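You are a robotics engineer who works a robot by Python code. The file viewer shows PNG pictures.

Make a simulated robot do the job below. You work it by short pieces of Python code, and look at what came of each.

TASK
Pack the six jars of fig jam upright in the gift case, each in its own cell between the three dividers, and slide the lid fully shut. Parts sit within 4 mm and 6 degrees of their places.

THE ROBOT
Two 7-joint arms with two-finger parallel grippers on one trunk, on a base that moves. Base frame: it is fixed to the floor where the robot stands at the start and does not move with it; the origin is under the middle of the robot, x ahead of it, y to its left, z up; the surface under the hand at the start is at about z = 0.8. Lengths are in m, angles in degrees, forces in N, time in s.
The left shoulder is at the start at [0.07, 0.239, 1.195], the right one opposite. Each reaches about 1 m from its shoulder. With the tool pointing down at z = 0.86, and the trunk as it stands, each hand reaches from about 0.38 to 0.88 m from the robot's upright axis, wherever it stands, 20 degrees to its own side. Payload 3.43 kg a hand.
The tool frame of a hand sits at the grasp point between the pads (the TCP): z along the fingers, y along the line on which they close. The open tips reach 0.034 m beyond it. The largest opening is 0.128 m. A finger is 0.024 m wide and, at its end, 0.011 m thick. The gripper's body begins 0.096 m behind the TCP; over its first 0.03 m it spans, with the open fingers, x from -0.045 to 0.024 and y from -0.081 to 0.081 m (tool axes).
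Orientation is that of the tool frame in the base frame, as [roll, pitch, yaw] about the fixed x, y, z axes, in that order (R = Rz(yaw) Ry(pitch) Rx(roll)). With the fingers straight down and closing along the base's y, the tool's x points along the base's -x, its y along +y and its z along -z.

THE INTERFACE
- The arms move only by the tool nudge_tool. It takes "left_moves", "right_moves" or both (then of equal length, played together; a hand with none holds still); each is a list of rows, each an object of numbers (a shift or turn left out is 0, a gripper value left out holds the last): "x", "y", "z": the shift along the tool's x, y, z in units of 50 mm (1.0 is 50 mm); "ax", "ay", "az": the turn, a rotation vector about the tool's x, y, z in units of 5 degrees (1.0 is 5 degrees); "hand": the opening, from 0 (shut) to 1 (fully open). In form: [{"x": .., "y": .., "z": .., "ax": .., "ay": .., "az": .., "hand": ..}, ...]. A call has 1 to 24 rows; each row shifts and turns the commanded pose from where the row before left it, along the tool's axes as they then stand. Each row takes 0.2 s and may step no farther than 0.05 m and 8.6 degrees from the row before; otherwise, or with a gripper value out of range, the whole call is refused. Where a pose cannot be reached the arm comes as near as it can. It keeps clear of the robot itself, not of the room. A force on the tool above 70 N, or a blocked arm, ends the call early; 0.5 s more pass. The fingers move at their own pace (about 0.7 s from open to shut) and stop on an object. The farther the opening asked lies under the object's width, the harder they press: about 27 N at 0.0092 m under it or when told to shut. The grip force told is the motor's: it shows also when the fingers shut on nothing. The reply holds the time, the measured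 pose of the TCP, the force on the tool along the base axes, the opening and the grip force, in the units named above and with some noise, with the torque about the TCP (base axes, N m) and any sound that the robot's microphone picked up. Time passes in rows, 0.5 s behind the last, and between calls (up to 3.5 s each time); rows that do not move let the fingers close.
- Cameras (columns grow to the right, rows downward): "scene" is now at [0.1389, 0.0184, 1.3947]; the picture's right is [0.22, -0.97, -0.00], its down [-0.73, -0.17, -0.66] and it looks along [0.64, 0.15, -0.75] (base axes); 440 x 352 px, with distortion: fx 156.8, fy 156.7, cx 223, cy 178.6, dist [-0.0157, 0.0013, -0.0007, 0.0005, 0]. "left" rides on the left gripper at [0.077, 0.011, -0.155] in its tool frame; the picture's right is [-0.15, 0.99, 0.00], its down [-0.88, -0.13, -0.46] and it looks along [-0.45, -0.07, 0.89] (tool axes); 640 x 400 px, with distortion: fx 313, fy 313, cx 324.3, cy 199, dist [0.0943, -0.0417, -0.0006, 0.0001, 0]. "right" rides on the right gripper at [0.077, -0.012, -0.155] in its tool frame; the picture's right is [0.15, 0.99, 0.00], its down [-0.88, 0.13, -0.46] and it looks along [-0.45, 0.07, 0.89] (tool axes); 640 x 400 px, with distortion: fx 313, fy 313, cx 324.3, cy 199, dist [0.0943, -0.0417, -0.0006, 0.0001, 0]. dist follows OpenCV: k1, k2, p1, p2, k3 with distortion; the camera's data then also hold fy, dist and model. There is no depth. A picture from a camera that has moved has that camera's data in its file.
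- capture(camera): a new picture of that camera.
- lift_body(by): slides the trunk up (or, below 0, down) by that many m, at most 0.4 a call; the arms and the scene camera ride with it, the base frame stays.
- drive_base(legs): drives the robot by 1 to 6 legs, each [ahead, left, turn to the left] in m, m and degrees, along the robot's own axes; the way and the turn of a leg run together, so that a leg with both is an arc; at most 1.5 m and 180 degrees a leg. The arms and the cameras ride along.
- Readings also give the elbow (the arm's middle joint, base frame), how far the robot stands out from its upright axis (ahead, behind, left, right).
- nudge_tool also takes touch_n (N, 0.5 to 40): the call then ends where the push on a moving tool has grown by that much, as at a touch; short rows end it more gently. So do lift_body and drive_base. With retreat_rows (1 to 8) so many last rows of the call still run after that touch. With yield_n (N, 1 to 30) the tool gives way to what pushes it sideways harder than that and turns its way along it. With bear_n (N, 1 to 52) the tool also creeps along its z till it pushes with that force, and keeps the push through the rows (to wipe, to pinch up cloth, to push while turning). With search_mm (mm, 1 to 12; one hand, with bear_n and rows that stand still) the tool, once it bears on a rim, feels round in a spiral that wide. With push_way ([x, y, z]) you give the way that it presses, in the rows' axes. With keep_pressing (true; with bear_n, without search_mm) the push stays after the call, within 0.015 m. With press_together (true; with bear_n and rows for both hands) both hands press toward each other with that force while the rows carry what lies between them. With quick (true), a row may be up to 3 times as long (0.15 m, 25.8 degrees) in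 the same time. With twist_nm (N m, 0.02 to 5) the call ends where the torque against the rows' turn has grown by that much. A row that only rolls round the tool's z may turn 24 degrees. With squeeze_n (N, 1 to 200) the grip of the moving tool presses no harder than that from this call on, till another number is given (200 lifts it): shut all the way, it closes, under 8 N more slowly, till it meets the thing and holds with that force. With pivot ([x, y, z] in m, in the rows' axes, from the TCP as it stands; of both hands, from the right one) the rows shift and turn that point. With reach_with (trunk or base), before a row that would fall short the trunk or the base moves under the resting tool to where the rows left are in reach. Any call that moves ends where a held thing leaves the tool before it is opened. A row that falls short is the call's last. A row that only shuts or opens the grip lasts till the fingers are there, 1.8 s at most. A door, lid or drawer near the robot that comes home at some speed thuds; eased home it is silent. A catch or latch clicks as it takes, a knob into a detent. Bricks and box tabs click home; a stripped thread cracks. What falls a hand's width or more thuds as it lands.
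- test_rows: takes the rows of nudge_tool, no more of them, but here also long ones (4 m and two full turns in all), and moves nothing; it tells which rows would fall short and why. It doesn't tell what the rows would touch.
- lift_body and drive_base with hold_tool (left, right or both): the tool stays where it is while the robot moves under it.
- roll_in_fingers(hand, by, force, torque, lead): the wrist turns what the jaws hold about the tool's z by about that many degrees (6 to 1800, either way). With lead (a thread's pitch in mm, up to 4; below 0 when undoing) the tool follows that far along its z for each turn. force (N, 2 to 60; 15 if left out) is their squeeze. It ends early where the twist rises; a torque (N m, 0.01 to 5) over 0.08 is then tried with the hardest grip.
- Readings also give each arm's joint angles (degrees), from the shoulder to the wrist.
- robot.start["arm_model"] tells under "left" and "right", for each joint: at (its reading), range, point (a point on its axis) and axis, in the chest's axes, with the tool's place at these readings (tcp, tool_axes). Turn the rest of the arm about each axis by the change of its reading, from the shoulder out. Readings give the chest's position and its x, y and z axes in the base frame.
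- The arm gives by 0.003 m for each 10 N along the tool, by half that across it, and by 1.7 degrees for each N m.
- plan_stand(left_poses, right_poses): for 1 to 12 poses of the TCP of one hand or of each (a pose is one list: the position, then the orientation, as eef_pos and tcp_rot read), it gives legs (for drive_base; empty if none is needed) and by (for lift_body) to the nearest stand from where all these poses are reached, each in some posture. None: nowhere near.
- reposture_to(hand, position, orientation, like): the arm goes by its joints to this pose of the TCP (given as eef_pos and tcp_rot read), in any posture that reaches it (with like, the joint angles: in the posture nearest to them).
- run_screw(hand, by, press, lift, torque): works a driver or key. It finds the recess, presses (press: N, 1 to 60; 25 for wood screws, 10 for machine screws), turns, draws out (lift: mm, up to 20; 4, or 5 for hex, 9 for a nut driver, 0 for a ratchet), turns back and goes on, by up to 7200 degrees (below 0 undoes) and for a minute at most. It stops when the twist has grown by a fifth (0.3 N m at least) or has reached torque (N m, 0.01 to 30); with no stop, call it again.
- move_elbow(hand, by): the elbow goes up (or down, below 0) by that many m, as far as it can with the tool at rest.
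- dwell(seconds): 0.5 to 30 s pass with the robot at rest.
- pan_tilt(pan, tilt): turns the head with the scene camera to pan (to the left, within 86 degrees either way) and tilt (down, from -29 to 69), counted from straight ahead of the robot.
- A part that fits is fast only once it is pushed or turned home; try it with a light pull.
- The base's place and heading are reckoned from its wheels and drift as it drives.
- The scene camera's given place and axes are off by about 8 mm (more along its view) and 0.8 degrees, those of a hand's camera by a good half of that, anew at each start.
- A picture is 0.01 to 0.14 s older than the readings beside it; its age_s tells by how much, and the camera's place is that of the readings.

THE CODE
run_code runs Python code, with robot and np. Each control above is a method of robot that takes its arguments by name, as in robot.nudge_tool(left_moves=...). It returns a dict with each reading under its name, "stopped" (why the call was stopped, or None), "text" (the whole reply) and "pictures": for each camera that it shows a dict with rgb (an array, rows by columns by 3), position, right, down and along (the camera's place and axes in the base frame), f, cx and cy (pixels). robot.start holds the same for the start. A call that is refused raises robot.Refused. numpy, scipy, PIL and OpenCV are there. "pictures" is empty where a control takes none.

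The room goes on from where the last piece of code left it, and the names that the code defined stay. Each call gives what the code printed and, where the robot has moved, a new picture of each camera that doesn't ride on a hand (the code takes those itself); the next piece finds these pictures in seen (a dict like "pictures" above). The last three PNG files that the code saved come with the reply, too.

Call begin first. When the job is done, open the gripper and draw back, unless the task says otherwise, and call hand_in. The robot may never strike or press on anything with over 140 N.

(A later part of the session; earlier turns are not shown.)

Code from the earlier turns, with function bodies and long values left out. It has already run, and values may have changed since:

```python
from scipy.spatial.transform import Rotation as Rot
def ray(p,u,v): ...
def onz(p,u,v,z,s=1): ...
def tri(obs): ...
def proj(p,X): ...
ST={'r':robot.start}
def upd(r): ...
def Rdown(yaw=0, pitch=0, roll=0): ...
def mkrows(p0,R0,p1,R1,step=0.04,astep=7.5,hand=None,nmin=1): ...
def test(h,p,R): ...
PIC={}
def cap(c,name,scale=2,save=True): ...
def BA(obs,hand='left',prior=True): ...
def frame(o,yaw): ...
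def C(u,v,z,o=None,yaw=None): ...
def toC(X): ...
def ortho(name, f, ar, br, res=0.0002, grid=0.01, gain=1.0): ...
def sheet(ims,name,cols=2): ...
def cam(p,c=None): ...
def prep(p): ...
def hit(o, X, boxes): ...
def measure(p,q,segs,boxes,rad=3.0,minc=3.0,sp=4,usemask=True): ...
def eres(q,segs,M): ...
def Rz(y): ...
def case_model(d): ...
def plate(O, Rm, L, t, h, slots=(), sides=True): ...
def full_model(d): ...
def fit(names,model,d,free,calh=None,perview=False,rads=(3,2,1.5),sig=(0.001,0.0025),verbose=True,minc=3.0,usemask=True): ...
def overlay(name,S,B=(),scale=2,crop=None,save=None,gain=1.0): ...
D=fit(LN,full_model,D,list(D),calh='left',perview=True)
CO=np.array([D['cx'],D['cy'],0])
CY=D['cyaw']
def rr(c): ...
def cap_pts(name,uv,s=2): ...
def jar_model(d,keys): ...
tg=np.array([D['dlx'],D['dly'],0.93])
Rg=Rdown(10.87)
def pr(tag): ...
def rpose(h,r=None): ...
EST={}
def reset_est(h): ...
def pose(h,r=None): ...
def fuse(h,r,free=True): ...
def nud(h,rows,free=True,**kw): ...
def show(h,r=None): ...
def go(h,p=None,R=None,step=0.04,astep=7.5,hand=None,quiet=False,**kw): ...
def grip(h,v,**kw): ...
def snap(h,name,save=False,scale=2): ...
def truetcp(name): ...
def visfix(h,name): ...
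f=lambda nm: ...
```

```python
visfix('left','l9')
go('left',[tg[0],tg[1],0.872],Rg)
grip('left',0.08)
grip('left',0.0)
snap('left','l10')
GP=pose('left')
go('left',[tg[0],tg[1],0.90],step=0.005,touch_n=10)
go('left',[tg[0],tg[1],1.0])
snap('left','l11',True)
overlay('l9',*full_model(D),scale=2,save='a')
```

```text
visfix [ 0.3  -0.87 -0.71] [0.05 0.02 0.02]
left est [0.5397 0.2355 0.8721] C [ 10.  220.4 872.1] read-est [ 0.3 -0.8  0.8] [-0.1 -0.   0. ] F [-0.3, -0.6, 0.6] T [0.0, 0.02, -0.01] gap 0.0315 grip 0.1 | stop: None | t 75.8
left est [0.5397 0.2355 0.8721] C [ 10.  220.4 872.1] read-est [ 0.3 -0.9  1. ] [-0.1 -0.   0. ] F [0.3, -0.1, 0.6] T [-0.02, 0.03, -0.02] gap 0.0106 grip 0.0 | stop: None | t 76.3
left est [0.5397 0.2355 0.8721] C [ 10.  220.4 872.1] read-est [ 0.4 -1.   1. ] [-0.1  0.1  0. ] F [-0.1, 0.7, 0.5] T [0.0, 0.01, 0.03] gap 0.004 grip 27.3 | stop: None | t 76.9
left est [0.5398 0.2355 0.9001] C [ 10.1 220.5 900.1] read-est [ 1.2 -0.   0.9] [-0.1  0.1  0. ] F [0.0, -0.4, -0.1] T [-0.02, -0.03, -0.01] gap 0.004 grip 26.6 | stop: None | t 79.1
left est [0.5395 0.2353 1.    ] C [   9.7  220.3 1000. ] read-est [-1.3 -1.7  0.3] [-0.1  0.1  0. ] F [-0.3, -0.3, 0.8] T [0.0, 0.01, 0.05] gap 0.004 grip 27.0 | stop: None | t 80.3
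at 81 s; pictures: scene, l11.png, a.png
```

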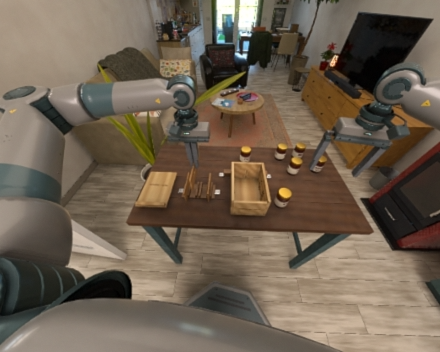

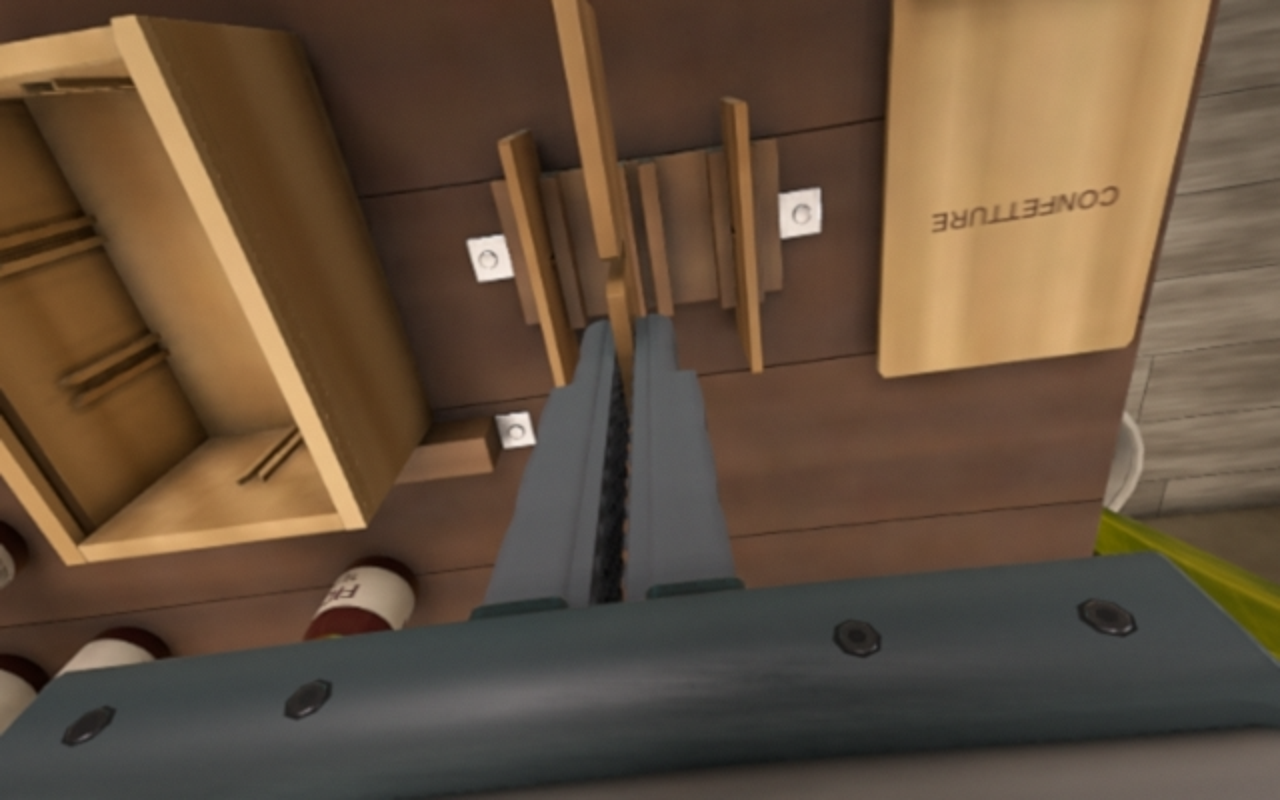

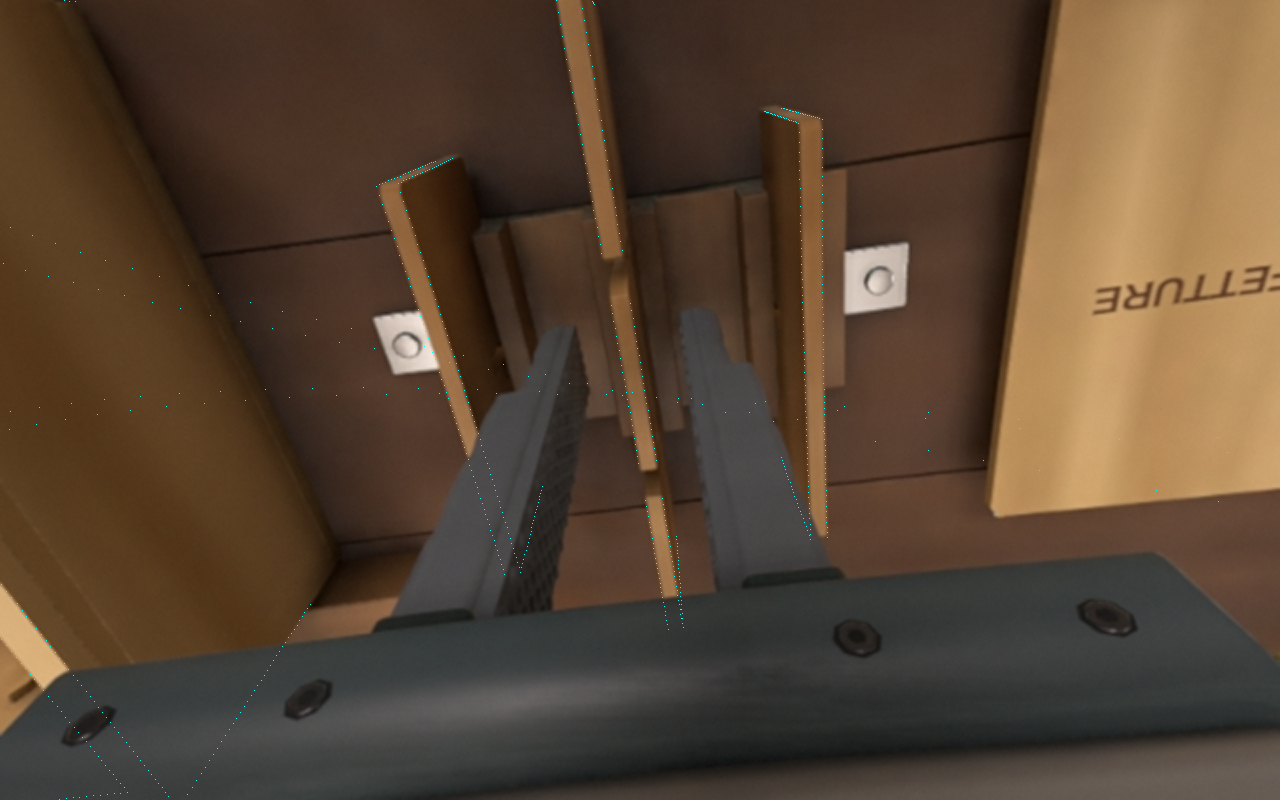

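```python
def proj(p,X):
    X=np.atleast_2d(X)-np.array(p['position'])
    x=X@p['right'];y=X@p['down'];z=np.maximum(X@p['along'],1e-3);x=x/z;y=y/z
    k1,k2,p1,p2,k3=p['dist'];r2=np.minimum(x*x+y*y,2.0 if p['f']>200 else 6);rad=1+k1*r2+k2*r2*r2+k3*r2**3
    xd=x*rad+2*p1*np.clip(x*y,-2,2)+p2*(r2+2*np.minimum(x*x,3));yd=y*rad+p1*(r2+2*np.minimum(y*y,3))+2*p2*np.clip(x*y,-2,2)
    return np.stack([p['f']*xd+p['cx'],p.get('fy',p['f'])*yd+p['cy']],1)
f('l9');print(toC(truetcp('l9')[0])*1e3);f('l10');print(toC(truetcp('l10')[0])*1e3)
def held_model(name,L,slots):
    p=PIC[name];t,R=truetcp(name)
    def m(d):
        Rm=(R*Rot.from_matrix(np.diag([-1.,1,-1]))*Rot.from_euler('xyz',[d['hR'],d['hP'],d['hyaw']],degrees=True)).as_matrix()
        O=t+R.apply([-d['hu'],d['hv'],-d['hw']])
        return plate(O,Rm,L,0.0051,0.06,slots)
    return m
H=dict(hu=0.,hv=0.,hw=-0.006,hR=0.,hP=0.,hyaw=0.)
go('left',C(0,0,1.0),Rdown(CY))
go('left',C(0,0,0.983),Rdown(CY))
snap('left','l12',False)
_=fit(['l12'],case_model,D,[],perview=True,sig=(0.001,0.0015))
t,R=truetcp('l12');print(toC(t)*1e3,(R*Rdown(CY).inv()).as_rotvec(degrees=True))
H=fit(['l12'],held_model('l12',0.188,(-0.0325,0.0325)),H,['hv','hyaw'])
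S,B=case_model(D);s,b=held_model('l12',0.188,(-0.0325,0.0325))(H)
overlay('l12',S+s,B+b,scale=3,crop=(120,0,520,330),save='a')
```

```text
l9 320 med err 0.24 [ 0.35 -1.01 -0.69  0.05  0.02  0.01]
{}
[ 10.0984 219.5392 871.2509]
l10 277 med err 0.24 [ 0.25 -0.46  0.3   0.04  0.04 -0.05]
{}
[ 10.0404 219.9818 872.2988]
  !! estimate off left [ 3.8 -0.7  3.9] [-0.12  0.08  0.05]
left est [0.5752 0.0164 1.0039] C [   3.6   -1.4 1003.9] read-est [0. 0. 0.] [0. 0. 0.] F [-0.1, 0.1, -1.0] T [-0.05, -0.01, -0.02] gap 0.004 grip 27.5 | stop: None | t 82.7
left est [0.5717 0.0167 0.982 ] C [  0.2  -0.4 982. ] read-est [ 0.4 -0.4 -1.1] [-0.   0.1  0. ] F [-0.1, -0.6, -0.7] T [0.01, -0.04, 0.0] gap 0.004 grip 26.9 | stop: None | t 83.8
l12 286 med err 0.07 [-0.31 -0.84 -1.6  -0.01  0.05 -0.02]
{}
[ -0.3636  -1.2135 980.3546] [-0.0083  0.0482 -0.0177]
l12 64 med err 0.18 
{'hv': -0.0003, 'hyaw': -0.205}
at 84 s; pictures: scene, a.png
```

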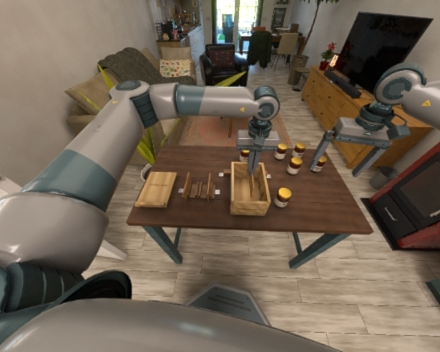

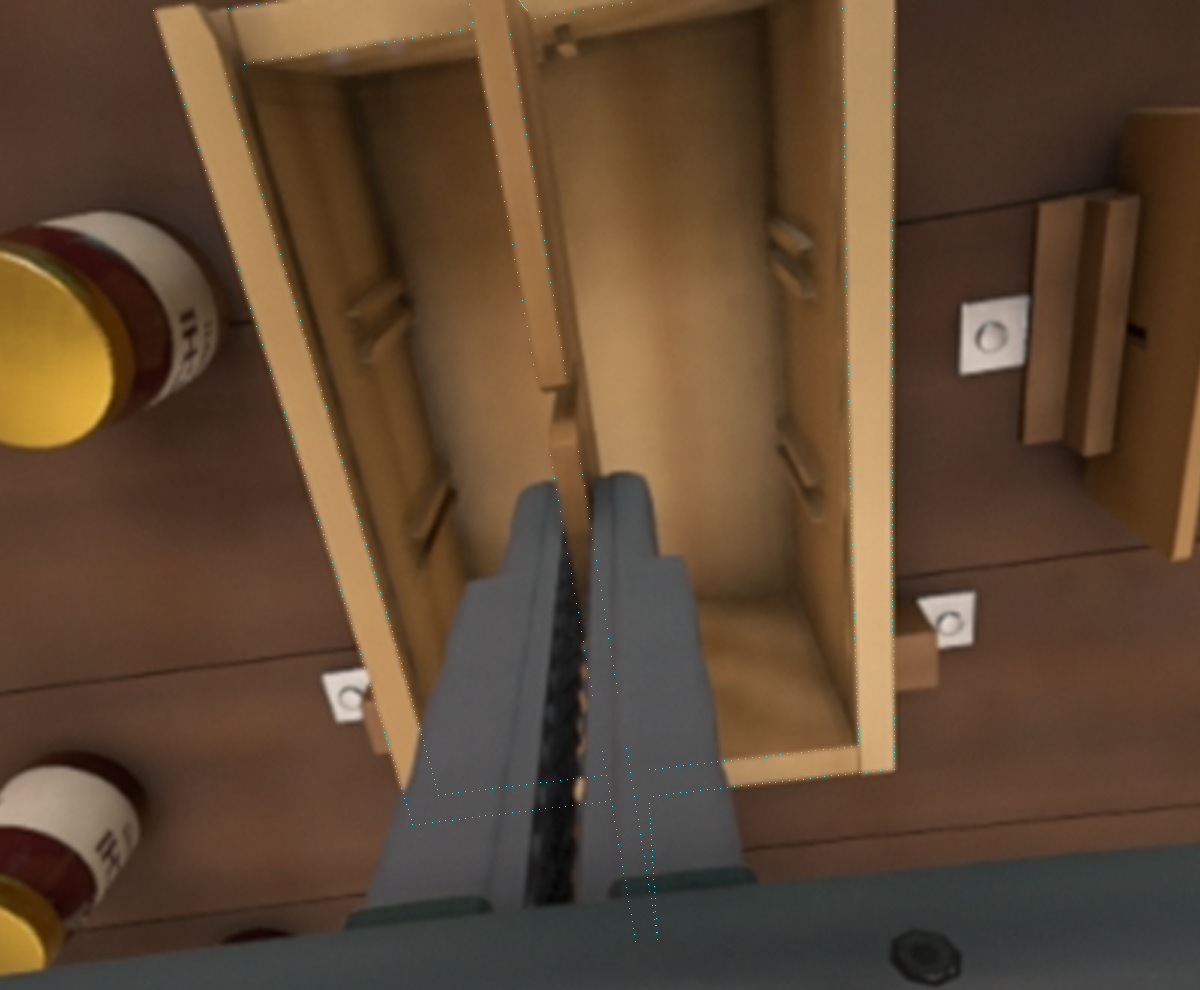

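```python
def fixcase(h,name,model=None,apply=True,save=False):
    snap(h,name,save)
    _=fit([name],model or case_model,D,[],perview=True,sig=(0.0015,0.0015),verbose=False)
    p=PIC[name];S,B=(model or case_model)(D);M=measure(p,cam(p),S,B,1.5);e=eres(cam(p),S,M)
    t,R=truetcp(name);print(name,'n',len(M),'med %.2f'%np.median(np.abs(e)),'tcp in case',(toC(t)*1e3).round(2),'yaw',round(R.as_euler('xyz',degrees=True)[2]%360-180-CY,2),'tilt',np.degrees(R.apply([0,0,1])[:2]).round(2))
    if apply: visfix(h,name)
    return t,R
visfix('left','l12')
Rt=Rdown(CY+0.1)
go('left',C(0,0.0002,0.979),Rt)
fixcase('left','l13')
go('left',C(0,0.0002,0.979),Rt)
r=go('left',C(0,0.0002,0.945),Rt,step=0.003,touch_n=3)
fixcase('left','l14',apply=False,save=True)
```

```text
visfix [-0.44 -0.88 -1.66] [-0.01  0.05 -0.02]
left est [0.5714 0.0174 0.979 ] C [  0.1   0.3 979. ] read-est [0.6 1.4 0.2] [-0.1  0.1 -0.1] F [0.3, -0.4, -0.2] T [0.02, -0.03, -0.05] gap 0.004 grip 26.2 | stop: None | t 84.9
l13 n 290 med 0.08 tcp in case [ -0.61   0.67 978.26] yaw -0.01 tilt [-0.04  0.02]
visfix [-0.73  0.25 -0.76] [ 0.02  0.04 -0.11]
left est [0.5713 0.0173 0.9791] C [ -0.1   0.3 979.1] read-est [-1.7  0.4  0.9] [ 0.1 -0.2  0.2] F [1.0, 0.5, -0.2] T [-0.02, -0.01, 0.01] gap 0.004 grip 26.5 | stop: None | t 86.1
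left est [0.5712 0.0175 0.9451] C [ -0.1   0.5 945.1] read-est [-1.9  2.8  1.3] [ 0.1 -0.2  0.2] F [-0.1, -0.1, 0.1] T [-0.01, -0.02, 0.01] gap 0.004 grip 27.0 | stop: None | t 88.9
l14 n 329 med 0.10 tcp in case [ -0.91   2.28 945.17] yaw 0.34 tilt [0.14 0.13]
at 89 s; pictures: scene, l14.png
```

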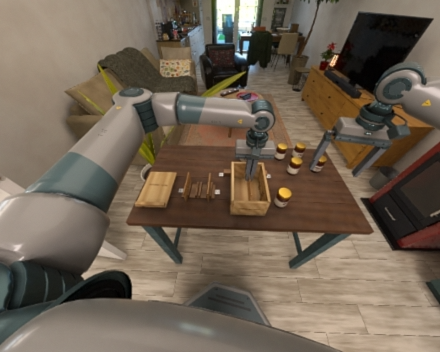

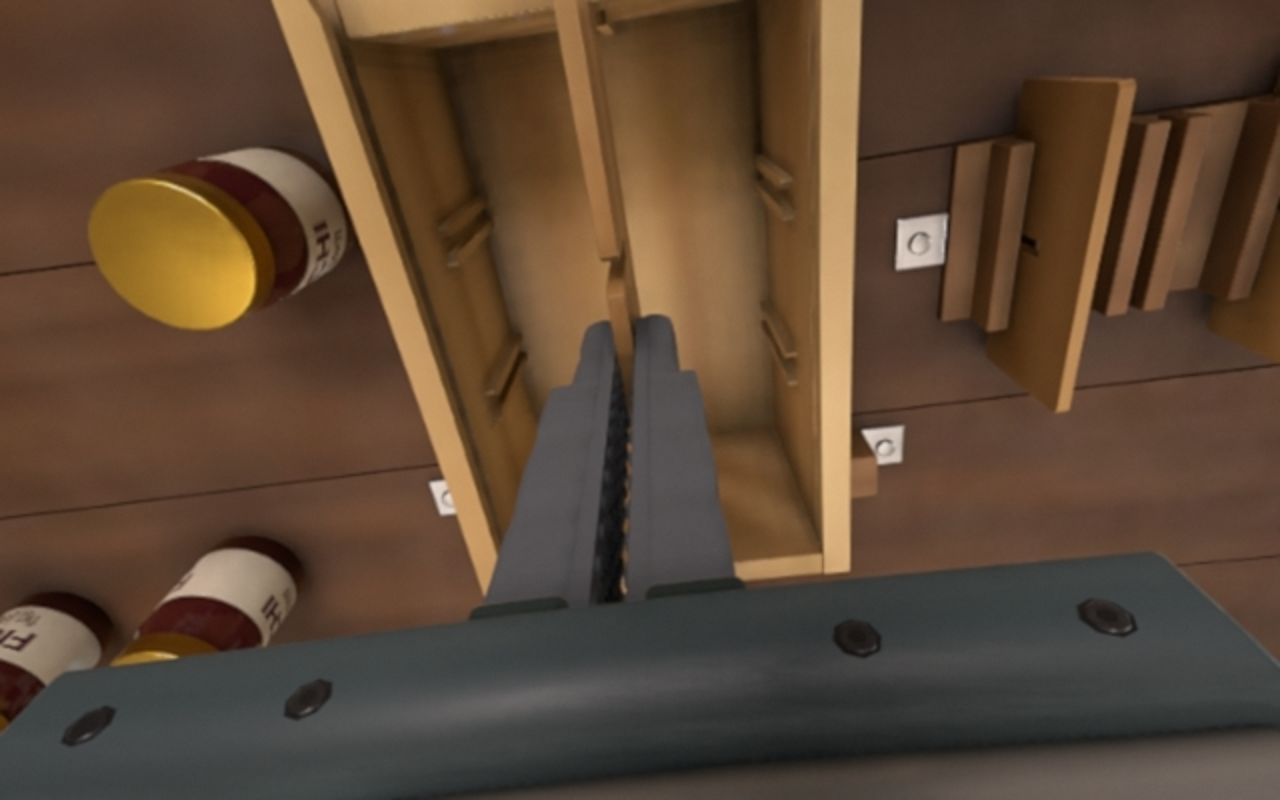

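```python
def shift(h,d,step=0.004,**kw):
    # shift by d in case axes, no turn
    p,R=pose(h);O,U,V=frame(CO,CY)
    return go(h,p+d[0]*U+d[1]*V+np.array([0,0,d[2]]),R,step=step,**kw)
visfix('left','l14')
shift('left',[0.0005,-0.0018,-0.002])
fixcase('left','l15')
t=toC(pose('left')[0])
shift('left',[-t[0]*0.5,(0.0003-t[1])*0.7,0.925-t[2]],step=0.002,touch_n=3)
fixcase('left','l16',save=True)
```

```text
visfix [-1.12  1.64  0.06] [ 0.13 -0.14  0.24]
left est [0.571  0.0174 0.9432] C [ -0.4   0.4 943.2] read-est [ 0.7 -1.1  0.8] [ 0. -0.  0.] F [-0.4, 0.6, -0.9] T [-0.02, 0.0, -0.02] gap 0.004 grip 27.0 | stop: None | t 90.0
l15 n 326 med 0.09 tcp in case [ -0.07   0.16 943.1 ] yaw 0.35 tilt [0.18 0.18]
visfix [ 0.33 -0.16 -0.13] [ 0.05 -0.04  0.01]
left est [0.5713 0.0173 0.9251] C [ -0.1   0.2 925.1] read-est [-0.5 -0.5  0.9] [-0.  0. -0.] F [0.1, -1.2, 0.0] T [0.01, 0.03, -0.03] gap 0.004 grip 26.9 | stop: None | t 93.0
l16 n 308 med 0.12 tcp in case [ -0.31  -0.23 924.77] yaw 0.33 tilt [0.16 0.18]
visfix [-0.13 -0.49 -0.3 ] [-0.01  0.03 -0.02]
at 93 s; pictures: scene, l16.png
```

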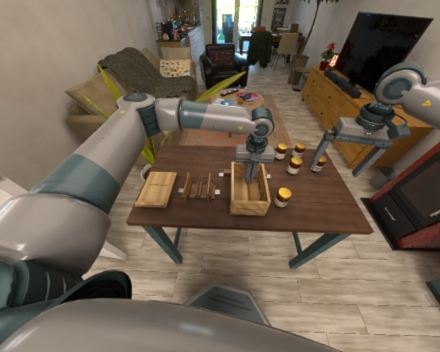

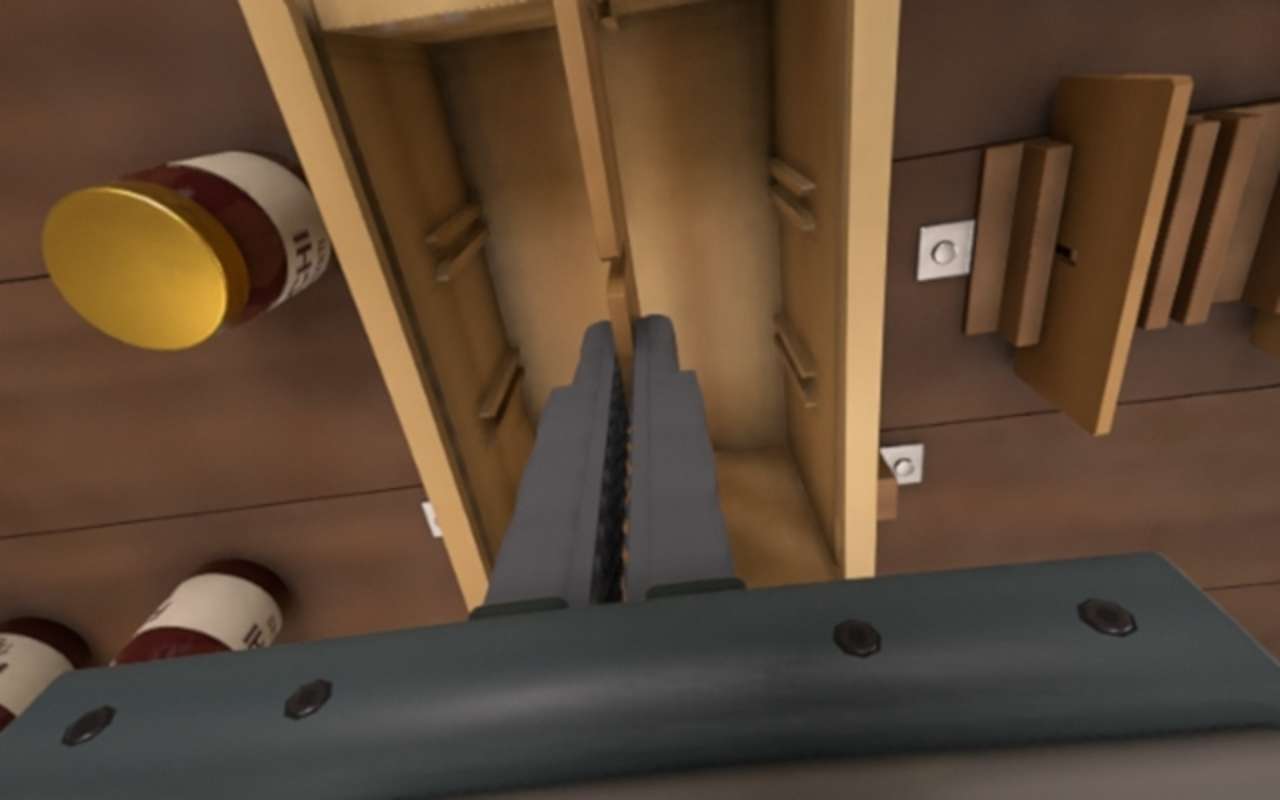

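```python
r=shift('left',[0,0,0.885-0.9248],step=0.003,touch_n=5)
if not r['stopped']:
    fixcase('left','l17')
    r=shift('left',[0,0,-0.014],step=0.001,touch_n=5)
upd(robot.dwell(seconds=0.5));show('left')
fixcase('left','l18',save=True)
```

```text
left est [0.5713 0.0169 0.8852] C [ -0.2  -0.2 885.2] read-est [1.1 0.4 2.3] [-0. -0.  0.] F [-0.7, 0.7, -0.4] T [0.04, 0.03, -0.04] gap 0.004 grip 27.1 | stop: None | t 96.7
l17 n 288 med 0.20 tcp in case [  0.24  -0.2  886.18] yaw 0.31 tilt [0.12 0.18]
visfix [0.43 0.1  1.01] [-0.    0.04 -0.02]
left est [0.5718 0.017  0.8724] C [  0.3  -0.2 872.4] read-est [ 1.1 -0.1  3.1] [-0.1  0.1 -0.1] F [0.5, 0.6, 4.4] T [0.0, 0.21, -0.06] gap 0.004 grip 27.3 | stop: None | t 100.6
left est [0.5718 0.017  0.8724] C [  0.3  -0.2 872.4] read-est [ 1.  -0.1  3.1] [-0.2  0.1 -0.1] F [0.7, -0.2, 4.9] T [-0.01, 0.21, -0.05] gap 0.004 grip 27.2 | stop: None | t 101.2
l18 n 270 med 0.22 tcp in case [  0.01  -0.17 874.09] yaw 0.31 tilt [0.01 0.14]
visfix [-0.31 -0.01  1.67] [-0.03  0.1   0.01]
at 102 s; pictures: scene, l18.png
```

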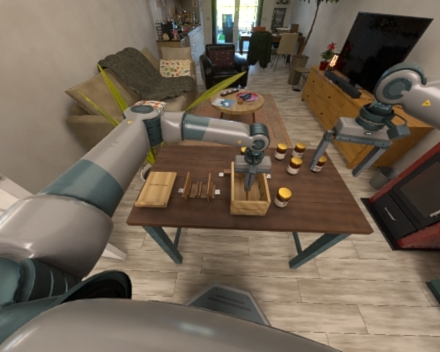

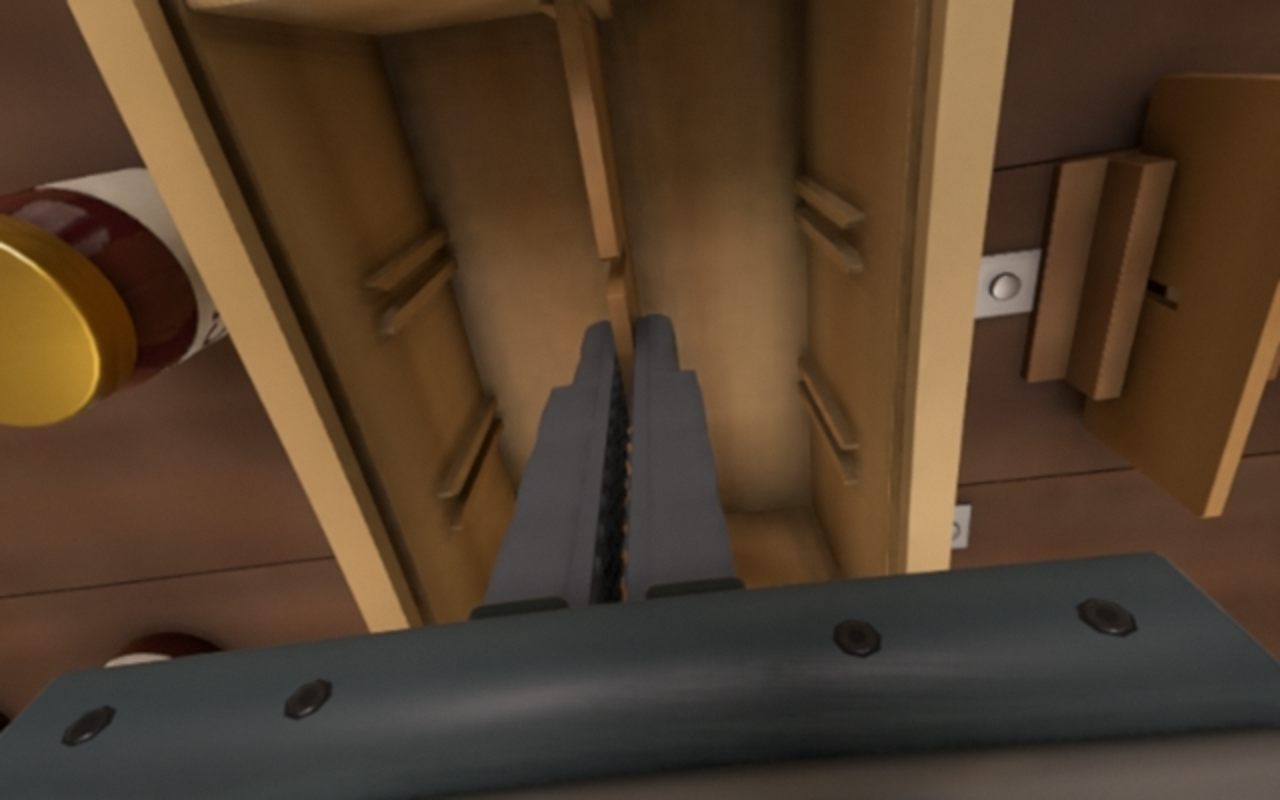

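```python
shift('left',[0,0,0.001])
grip('left',0.2)
shift('left',[0,0,0.12],step=0.02)
def model2(d):
    S,B=case_model(d)
    for n in d['inrack']:
        s,b=plate(np.array([d[n+'x'],d[n+'y'],d['dz']]),Rz(d[n+'yaw']),d['LS'],d['dt'],0.06,());S+=s;B+=b
    return S,B
D['inrack']=['d1','d2']
snap('left','l19',True)
go('left',C(0.029,0.1704,0.99),Rdown(CY),hand=0.24)
go('left',C(0.029,0.1704,0.92),Rdown(CY))
fixcase('left','l20',model2)
go('left',C(0.029,0.1704,0.872),pose('left')[1],step=0.008,touch_n=4)
fixcase('left','l21',model2,save=True)
```

```text
left est [0.5715 0.0169 0.8751] C [  0.   -0.2 875.1] read-est [ 1.2 -0.   0.5] [-0.   0.  -0.1] F [2.0, 1.1, 2.2] T [-0.04, 0.13, -0.01] gap 0.004 grip 27.3 | stop: None | t 102.4
left est [0.5715 0.0169 0.8751] C [  0.   -0.2 875.1] read-est [ 0.4  1.1 -2.3] [-0.1  0.1 -0.1] F [-0.7, 0.2, 0.1] T [-0.01, -0.01, 0.01] gap 0.0261 grip 0.1 | stop: None | t 103.0
left est [0.5713 0.0169 0.9949] C [ -0.2  -0.2 994.9] read-est [-0.8 -0.4 -0.8] [-0.   0.  -0.1] F [0.0, -0.4, -0.8] T [0.01, -0.04, 0.0] gap 0.0261 grip 0.0 | stop: None | t 104.7
left est [0.5675 0.1903 0.9902] C [ 28.7 170.9 990.2] read-est [-1.   1.1  0.5] [-0.2 -0.   0.2] F [-0.4, 0.7, 0.0] T [-0.02, -0.03, 0.01] gap 0.031 grip 0.0 | stop: None | t 107.0
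left est [0.5678 0.1902 0.9203] C [ 29.1 170.6 920.3] read-est [0.1 0.8 0.8] [-0.1 -0.   0.2] F [0.1, 0.2, 0.3] T [-0.03, 0.02, 0.02] gap 0.031 grip 0.0 | stop: None | t 108.1
l20 n 473 med 0.11 tcp in case [ 29.55 171.21 920.52] yaw 0.25 tilt [-0.06 -0.  ]
visfix [0.37 0.64 0.26] [-0.    0.06  0.25]
left est [0.5679 0.1897 0.872 ] C [ 29.  170.2 872. ] read-est [ 0.4 -2.2 -0.2] [-0.1 -0.1 -0. ] F [-0.1, -1.1, -0.1] T [-0.02, 0.02, -0.02] gap 0.031 grip 0.1 | stop: None | t 111.9
l21 n 377 med 0.18 tcp in case [ 28.38 168.97 870.34] yaw 0.31 tilt [ 0.03 -0.06]
visfix [-0.38 -1.32 -1.64] [-0.06 -0.08  0.06]
at 112 s; pictures: scene, l19.png, l21.png
```

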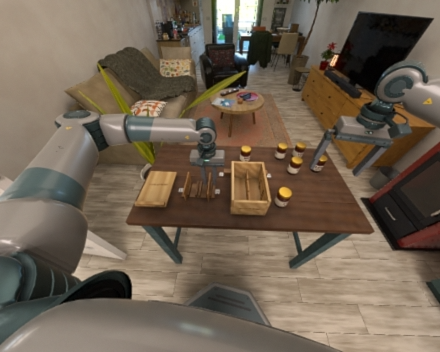

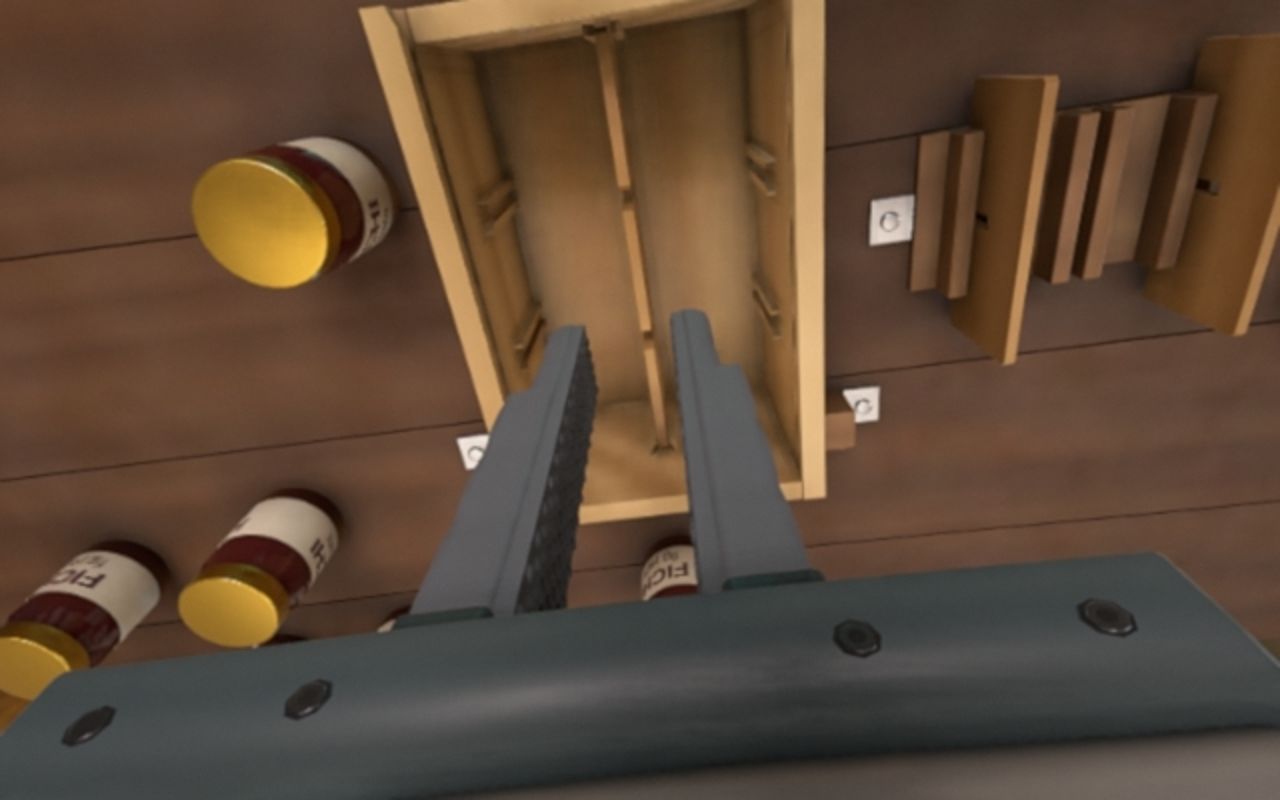

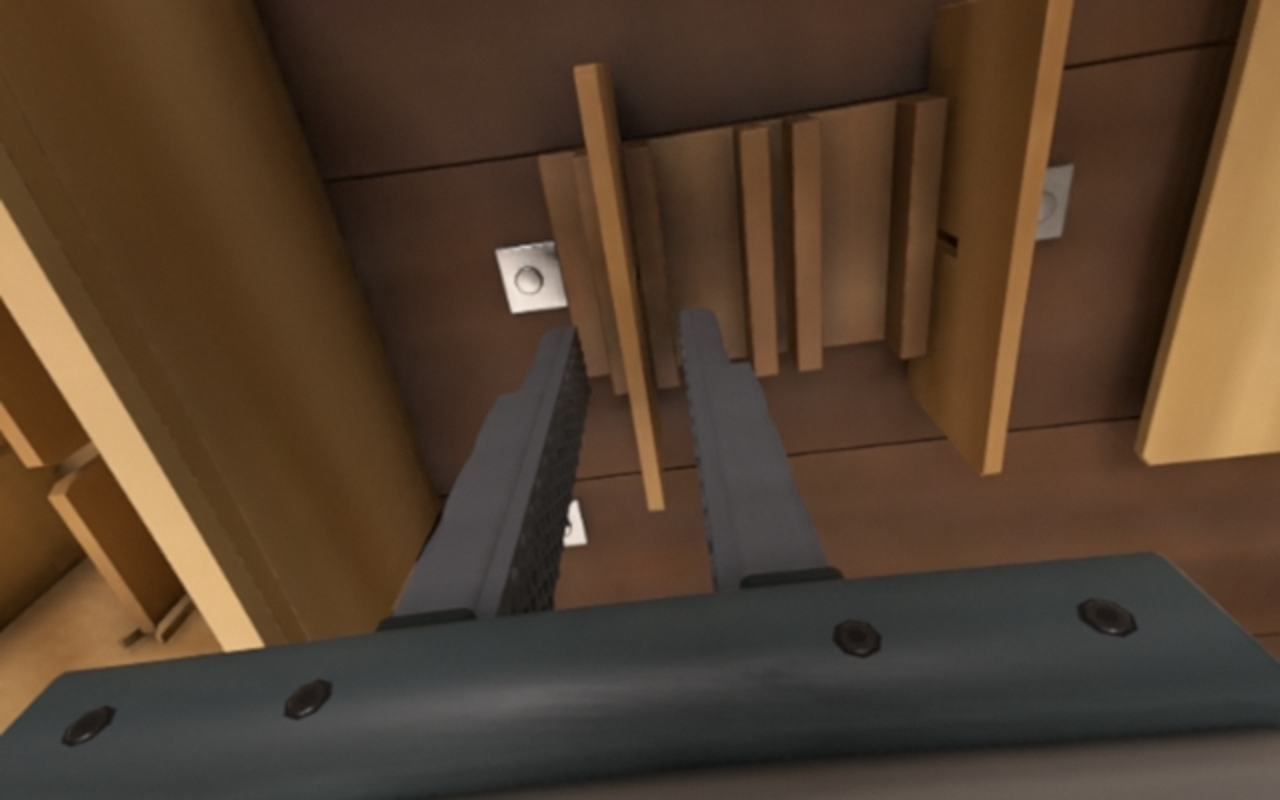

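```python
shift('left',[0.0005,0.0011,0.0])
grip('left',0.08);grip('left',0.0)
t,R=fixcase('left','l22',model2)
dc=np.array([D['d1x'],D['d1y'],D['dz']]);loc=R.inv().apply(dc-t);print('in hand',loc*1e3)
H=dict(hu=-loc[0],hv=loc[1],hw=-loc[2],hR=0.,hP=0.,hyaw=0.)
H=fit(['l22'],held_model('l22',0.1231,()),H,['hu','hv','hyaw'])
shift('left',[0,0,0.03],step=0.005,touch_n=10)
shift('left',[0,0,0.11],step=0.03)
D['inrack']=['d2']
print(test('left',C(0.0325,-H['hu'],1.0),Rdown(CY+90)))
go('left',C(0.0325,-H['hu'],1.0),Rdown(CY+90),step=0.03,astep=6)
fixcase('left','l23',case_model)
go('left',C(0.0325,-H['hu'],0.983),Rdown(CY+90))
fixcase('left','l24',case_model)
H=fit(['l24'],held_model('l24',0.1231,()),H,['hu','hv','hyaw'])
S,B=case_model(D);s,b=held_model('l24',0.1231,())(H)
overlay('l24',S+s,B+b,scale=3,crop=(120,0,560,330),save='a')
```

```text
left est [0.5678 0.1896 0.8704] C [ 28.9 170.1 870.4] read-est [ 0.8 -0.1  0.6] [-0.1 -0.  -0.1] F [-0.1, -0.1, 0.3] T [-0.02, -0.02, -0.01] gap 0.031 grip 0.1 | stop: None | t 113.0
left est [0.5678 0.1896 0.8704] C [ 28.9 170.1 870.4] read-est [ 0.9 -0.3  0.7] [-0.1  0.1 -0.1] F [0.0, 0.1, -0.3] T [0.03, -0.02, -0.03] gap 0.0096 grip 0.1 | stop: None | t 113.5
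left est [0.5678 0.1896 0.8704] C [ 28.9 170.1 870.4] read-est [ 0.9 -0.4  1. ] [-0.1  0.1 -0.1] F [0.5, 0.7, -1.5] T [-0.02, 0.02, -0.03] gap 0.0037 grip 26.9 | stop: None | t 114.5
l22 n 326 med 0.10 tcp in case [ 29.06 170.59 870.77] yaw 0.28 tilt [-0.03 -0.32]
visfix [0.02 0.55 0.38] [-0.25  0.05 -0.02]
in hand [19.2008 -0.0741  4.6934]
l22 65 med err 0.16 
{'hu': -0.0192, 'hv': -0.0001, 'hyaw': 0.0699}
left est [0.5679 0.1901 0.9008] C [ 29.1 170.6 900.8] read-est [ 0.7 -0.1 -0.3] [ 0.2  0.1 -0. ] F [0.0, -0.2, 0.2] T [-0.02, -0.02, 0.0] gap 0.0037 grip 27.4 | stop: None | t 116.8
left est [0.568  0.1902 1.0106] C [  29.2  170.7 1010.6] read-est [ 0.7  0.9 -1.1] [ 0.2  0.1 -0. ] F [0.1, -0.2, -0.6] T [0.01, -0.01, -0.03] gap 0.0037 grip 27.5 | stop: None | t 118.1
every row is in reach
left est [0.5999 0.0417 0.9999] C [ 32.5  18.8 999.9] read-est [ 0.1 -0.5 -0.1] [ 0.3  0.1 -0.2] F [-0.3, 0.2, 0.9] T [0.01, 0.02, -0.03] gap 0.0037 grip 26.8 | stop: None | t 121.7
l23 n 341 med 0.10 tcp in case [ 32.32  17.04 999.63] yaw 89.62 tilt [-0.04  0.26]
visfix [ 0.11 -1.74 -0.28] [ 0.15  0.02 -0.31]
left est [0.5996 0.0421 0.9831] C [ 32.4  19.2 983.1] read-est [-1.7 -0.1  1.6] [-0.1  0.1  0.1] F [-0.2, -0.1, 0.9] T [0.03, 0.01, 0.02] gap 0.0037 grip 26.7 | stop: None | t 122.9
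l24 n 362 med 0.08 tcp in case [ 31.07  17.89 983.44] yaw 90.08 tilt [0.05 0.  ]
visfix [-1.03 -1.53  0.31] [ 0.02 -0.06  0.07]
l24 47 med err 0.14 
{'hu': -0.0192, 'hv': -0.0001, 'hyaw': -0.218}
at 123 s; pictures: scene, a.png
```

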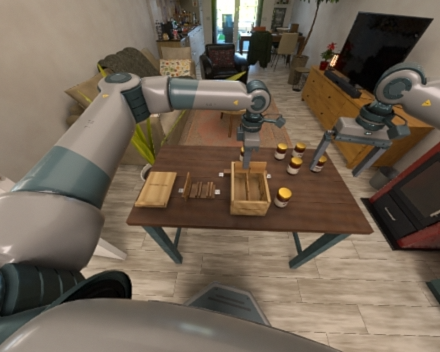

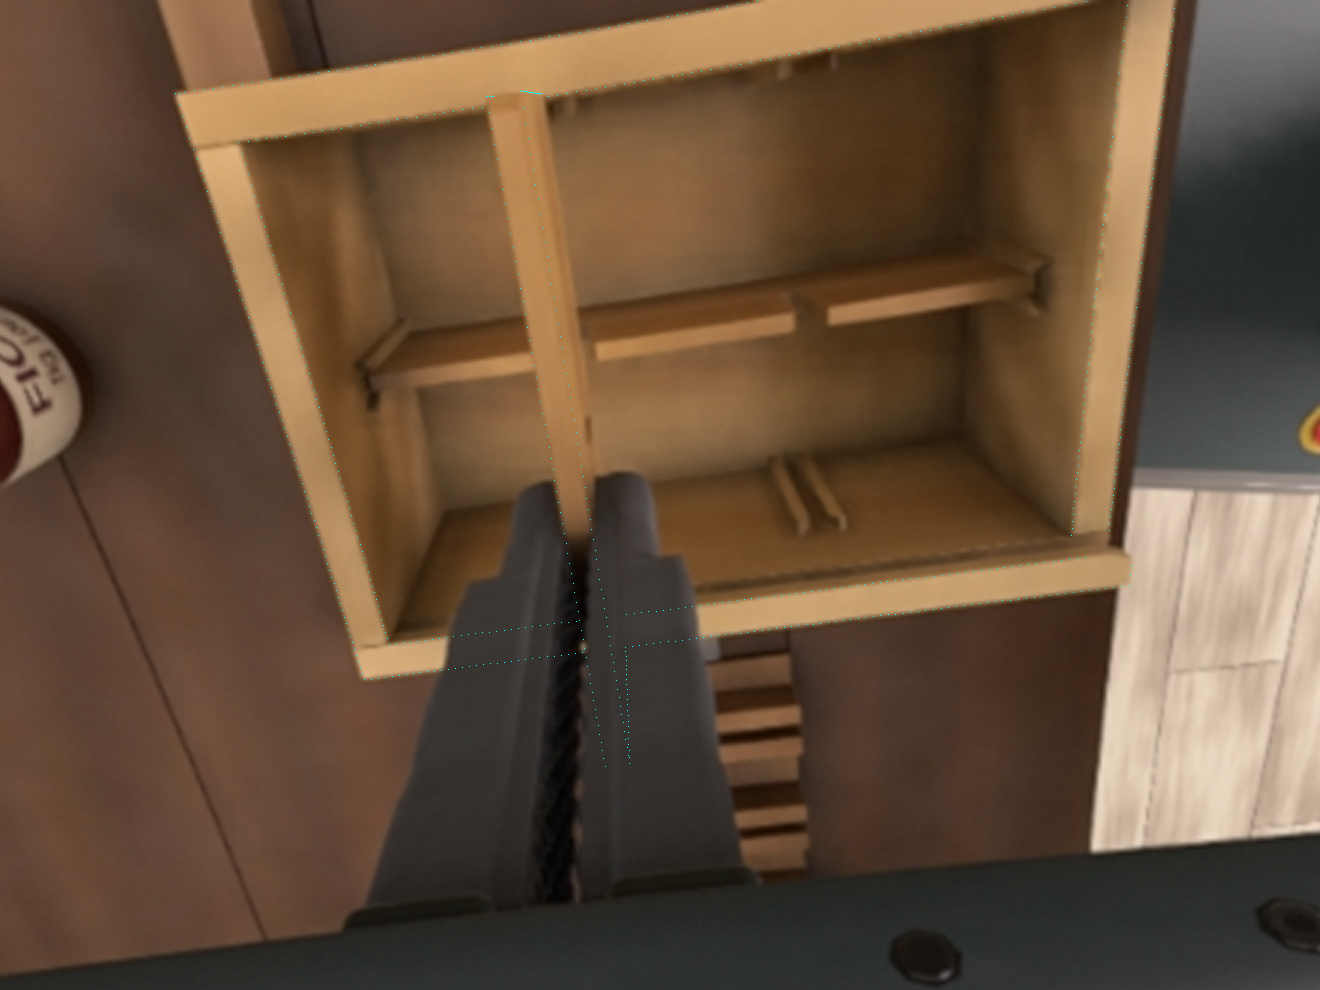

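```python
N=[25]
def nm(h):
    N[0]+=1;return h[0]+str(N[0])
def stage(h,uv,z,step=0.003,gain=0.9,model=None,touch=3,save=False):
    t=toC(pose(h)[0])
    r=shift(h,[(uv[0]-t[0])*gain,(uv[1]-t[1])*gain,z-t[2]],step=step,touch_n=touch)
    fixcase(h,nm(h),model,save=save)
    return r['stopped']
uv=(0.0325,0.0192)
for z in(0.980,0.977,0.962,0.942,0.925):
    if stage('left',uv,z): break
cap('left','a')
```

```text
left est [0.5995 0.0422 0.98  ] C [ 32.3  19.3 980. ] read-est [-1.3  3.   0.1] [-0.1  0.1  0.1] F [-0.7, -0.2, -0.9] T [0.0, 0.01, -0.01] gap 0.0037 grip 27.0 | stop: None | t 124.3
l26 n 351 med 0.09 tcp in case [ 32.33  20.82 979.51] yaw 90.07 tilt [ 0.12 -0.03]
visfix [-0.26  1.48 -0.5 ] [-0.04 -0.07 -0.02]
left est [0.5997 0.0423 0.9771] C [ 32.5  19.4 977.1] read-est [-0.3  0.4  1.2] [-0.1  0.2  0.1] F [0.2, -0.8, 0.2] T [0.03, 0.02, 0.05] gap 0.0037 grip 26.8 | stop: None | t 125.4
l27 n 360 med 0.09 tcp in case [ 32.12  19.67 977.58] yaw 90.06 tilt [ 0.15 -0.04]
visfix [-0.4   0.2   0.49] [-0.01 -0.03 -0.01]
left est [0.5998 0.0421 0.9619] C [ 32.5  19.2 961.9] read-est [ 0.9 -0.4 -0.8] [-0.1  0.2  0.1] F [0.1, 0.3, 0.6] T [0.05, -0.01, -0.01] gap 0.0037 grip 27.0 | stop: None | t 127.7
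l28 n 347 med 0.11 tcp in case [ 33.59  18.19 960.66] yaw 90.07 tilt [ 0.17 -0.05]
visfix [ 1.23 -0.79 -1.28] [-0.01 -0.02  0.01]
left est [0.6    0.0421 0.942 ] C [ 32.7  19.2 942. ] read-est [1.3 1.  0.1] [-0.1  0.3  0.1] F [0.7, -0.5, -0.1] T [0.0, 0.01, 0.01] gap 0.0037 grip 27.0 | stop: None | t 130.4
l29 n 371 med 0.13 tcp in case [ 33.75  18.69 941.61] yaw 90.05 tilt [ 0.2  -0.08]
visfix [ 1.09 -0.26 -0.4 ] [-0.03 -0.03 -0.02]
left est [0.5997 0.0422 0.9251] C [ 32.5  19.3 925.1] read-est [-1.5  1.5  1.2] [-0.   0.3  0.1] F [0.1, 0.6, 0.0] T [0.01, -0.02, 0.05] gap 0.0037 grip 26.5 | stop: None | t 132.6
l30 n 391 med 0.12 tcp in case [ 32.28  19.59 925.44] yaw 90.03 tilt [ 0.2  -0.11]
visfix [-0.3   0.25  0.34] [-0.03  0.   -0.02]
at 133 s; pictures: scene, a.png
```

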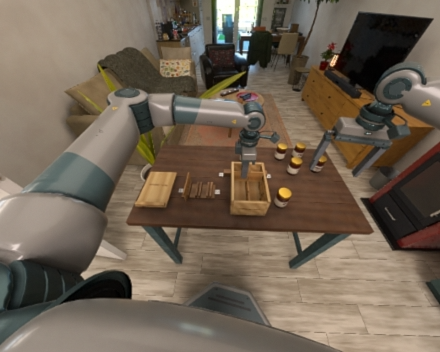

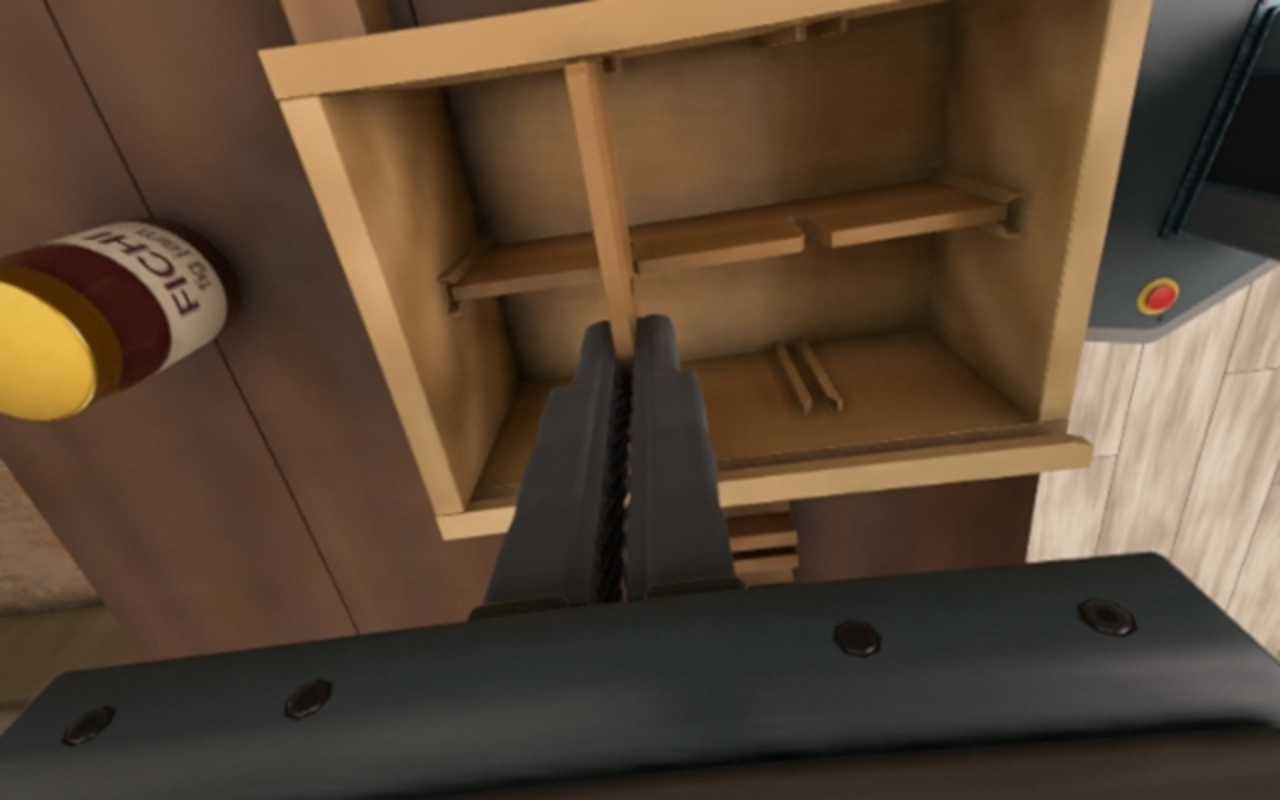

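```python
for z in(0.905,0.882):
    if stage('left',uv,z,gain=0.5,touch=5): break
else:
    stage('left',uv,0.8705,gain=0.0,step=0.001,touch=5)
show('left')
cap('left','a')
```

```text
left est [0.5996 0.0424 0.9049] C [ 32.5  19.5 904.9] read-est [ 0.5  2.  -0.6] [-0.   0.3  0.1] F [0.6, -0.8, 0.0] T [-0.03, 0.03, -0.01] gap 0.0037 grip 27.2 | stop: None | t 134.9
l31 n 430 med 0.16 tcp in case [ 32.38  19.53 904.26] yaw 90.02 tilt [ 0.2  -0.18]
visfix [-0.07 -0.02 -0.69] [-0.07  0.   -0.01]
left est [0.5996 0.0424 0.8821] C [ 32.5  19.5 882.1] read-est [-0.1  1.7  0.8] [0.1 0.3 0.1] F [0.4, -0.3, 0.4] T [-0.02, 0.01, 0.02] gap 0.0037 grip 26.9 | stop: None | t 137.4
l32 n 428 med 0.19 tcp in case [ 32.73  19.52 882.13] yaw 90.07 tilt [ 0.14 -0.2 ]
visfix [0.27 0.07 0.07] [-0.02  0.06  0.05]
left est [0.5998 0.0426 0.8706] C [ 32.7  19.7 870.6] read-est [-1.   1.7  2. ] [ 0.2 -0.  -0. ] F [2.1, 0.5, 3.3] T [0.13, -0.09, 0.02] gap 0.0037 grip 27.2 | stop: None | t 140.6
l33 n 295 med 0.16 tcp in case [ 33.01  19.35 871.71] yaw 90.04 tilt [ 0.33 -0.04]
visfix [ 0.39 -0.24  1.06] [ 0.13 -0.18 -0.02]
left est [0.6002 0.0423 0.8717] C [ 33.   19.3 871.7] read-est [-1.7  2.   0.9] [ 0.1  0.  -0.1] F [1.6, -0.5, 4.3] T [0.07, -0.09, -0.02] gap 0.0037 grip 26.8 | stop: None | t 141.2
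at 141 s; pictures: scene, a.png
```

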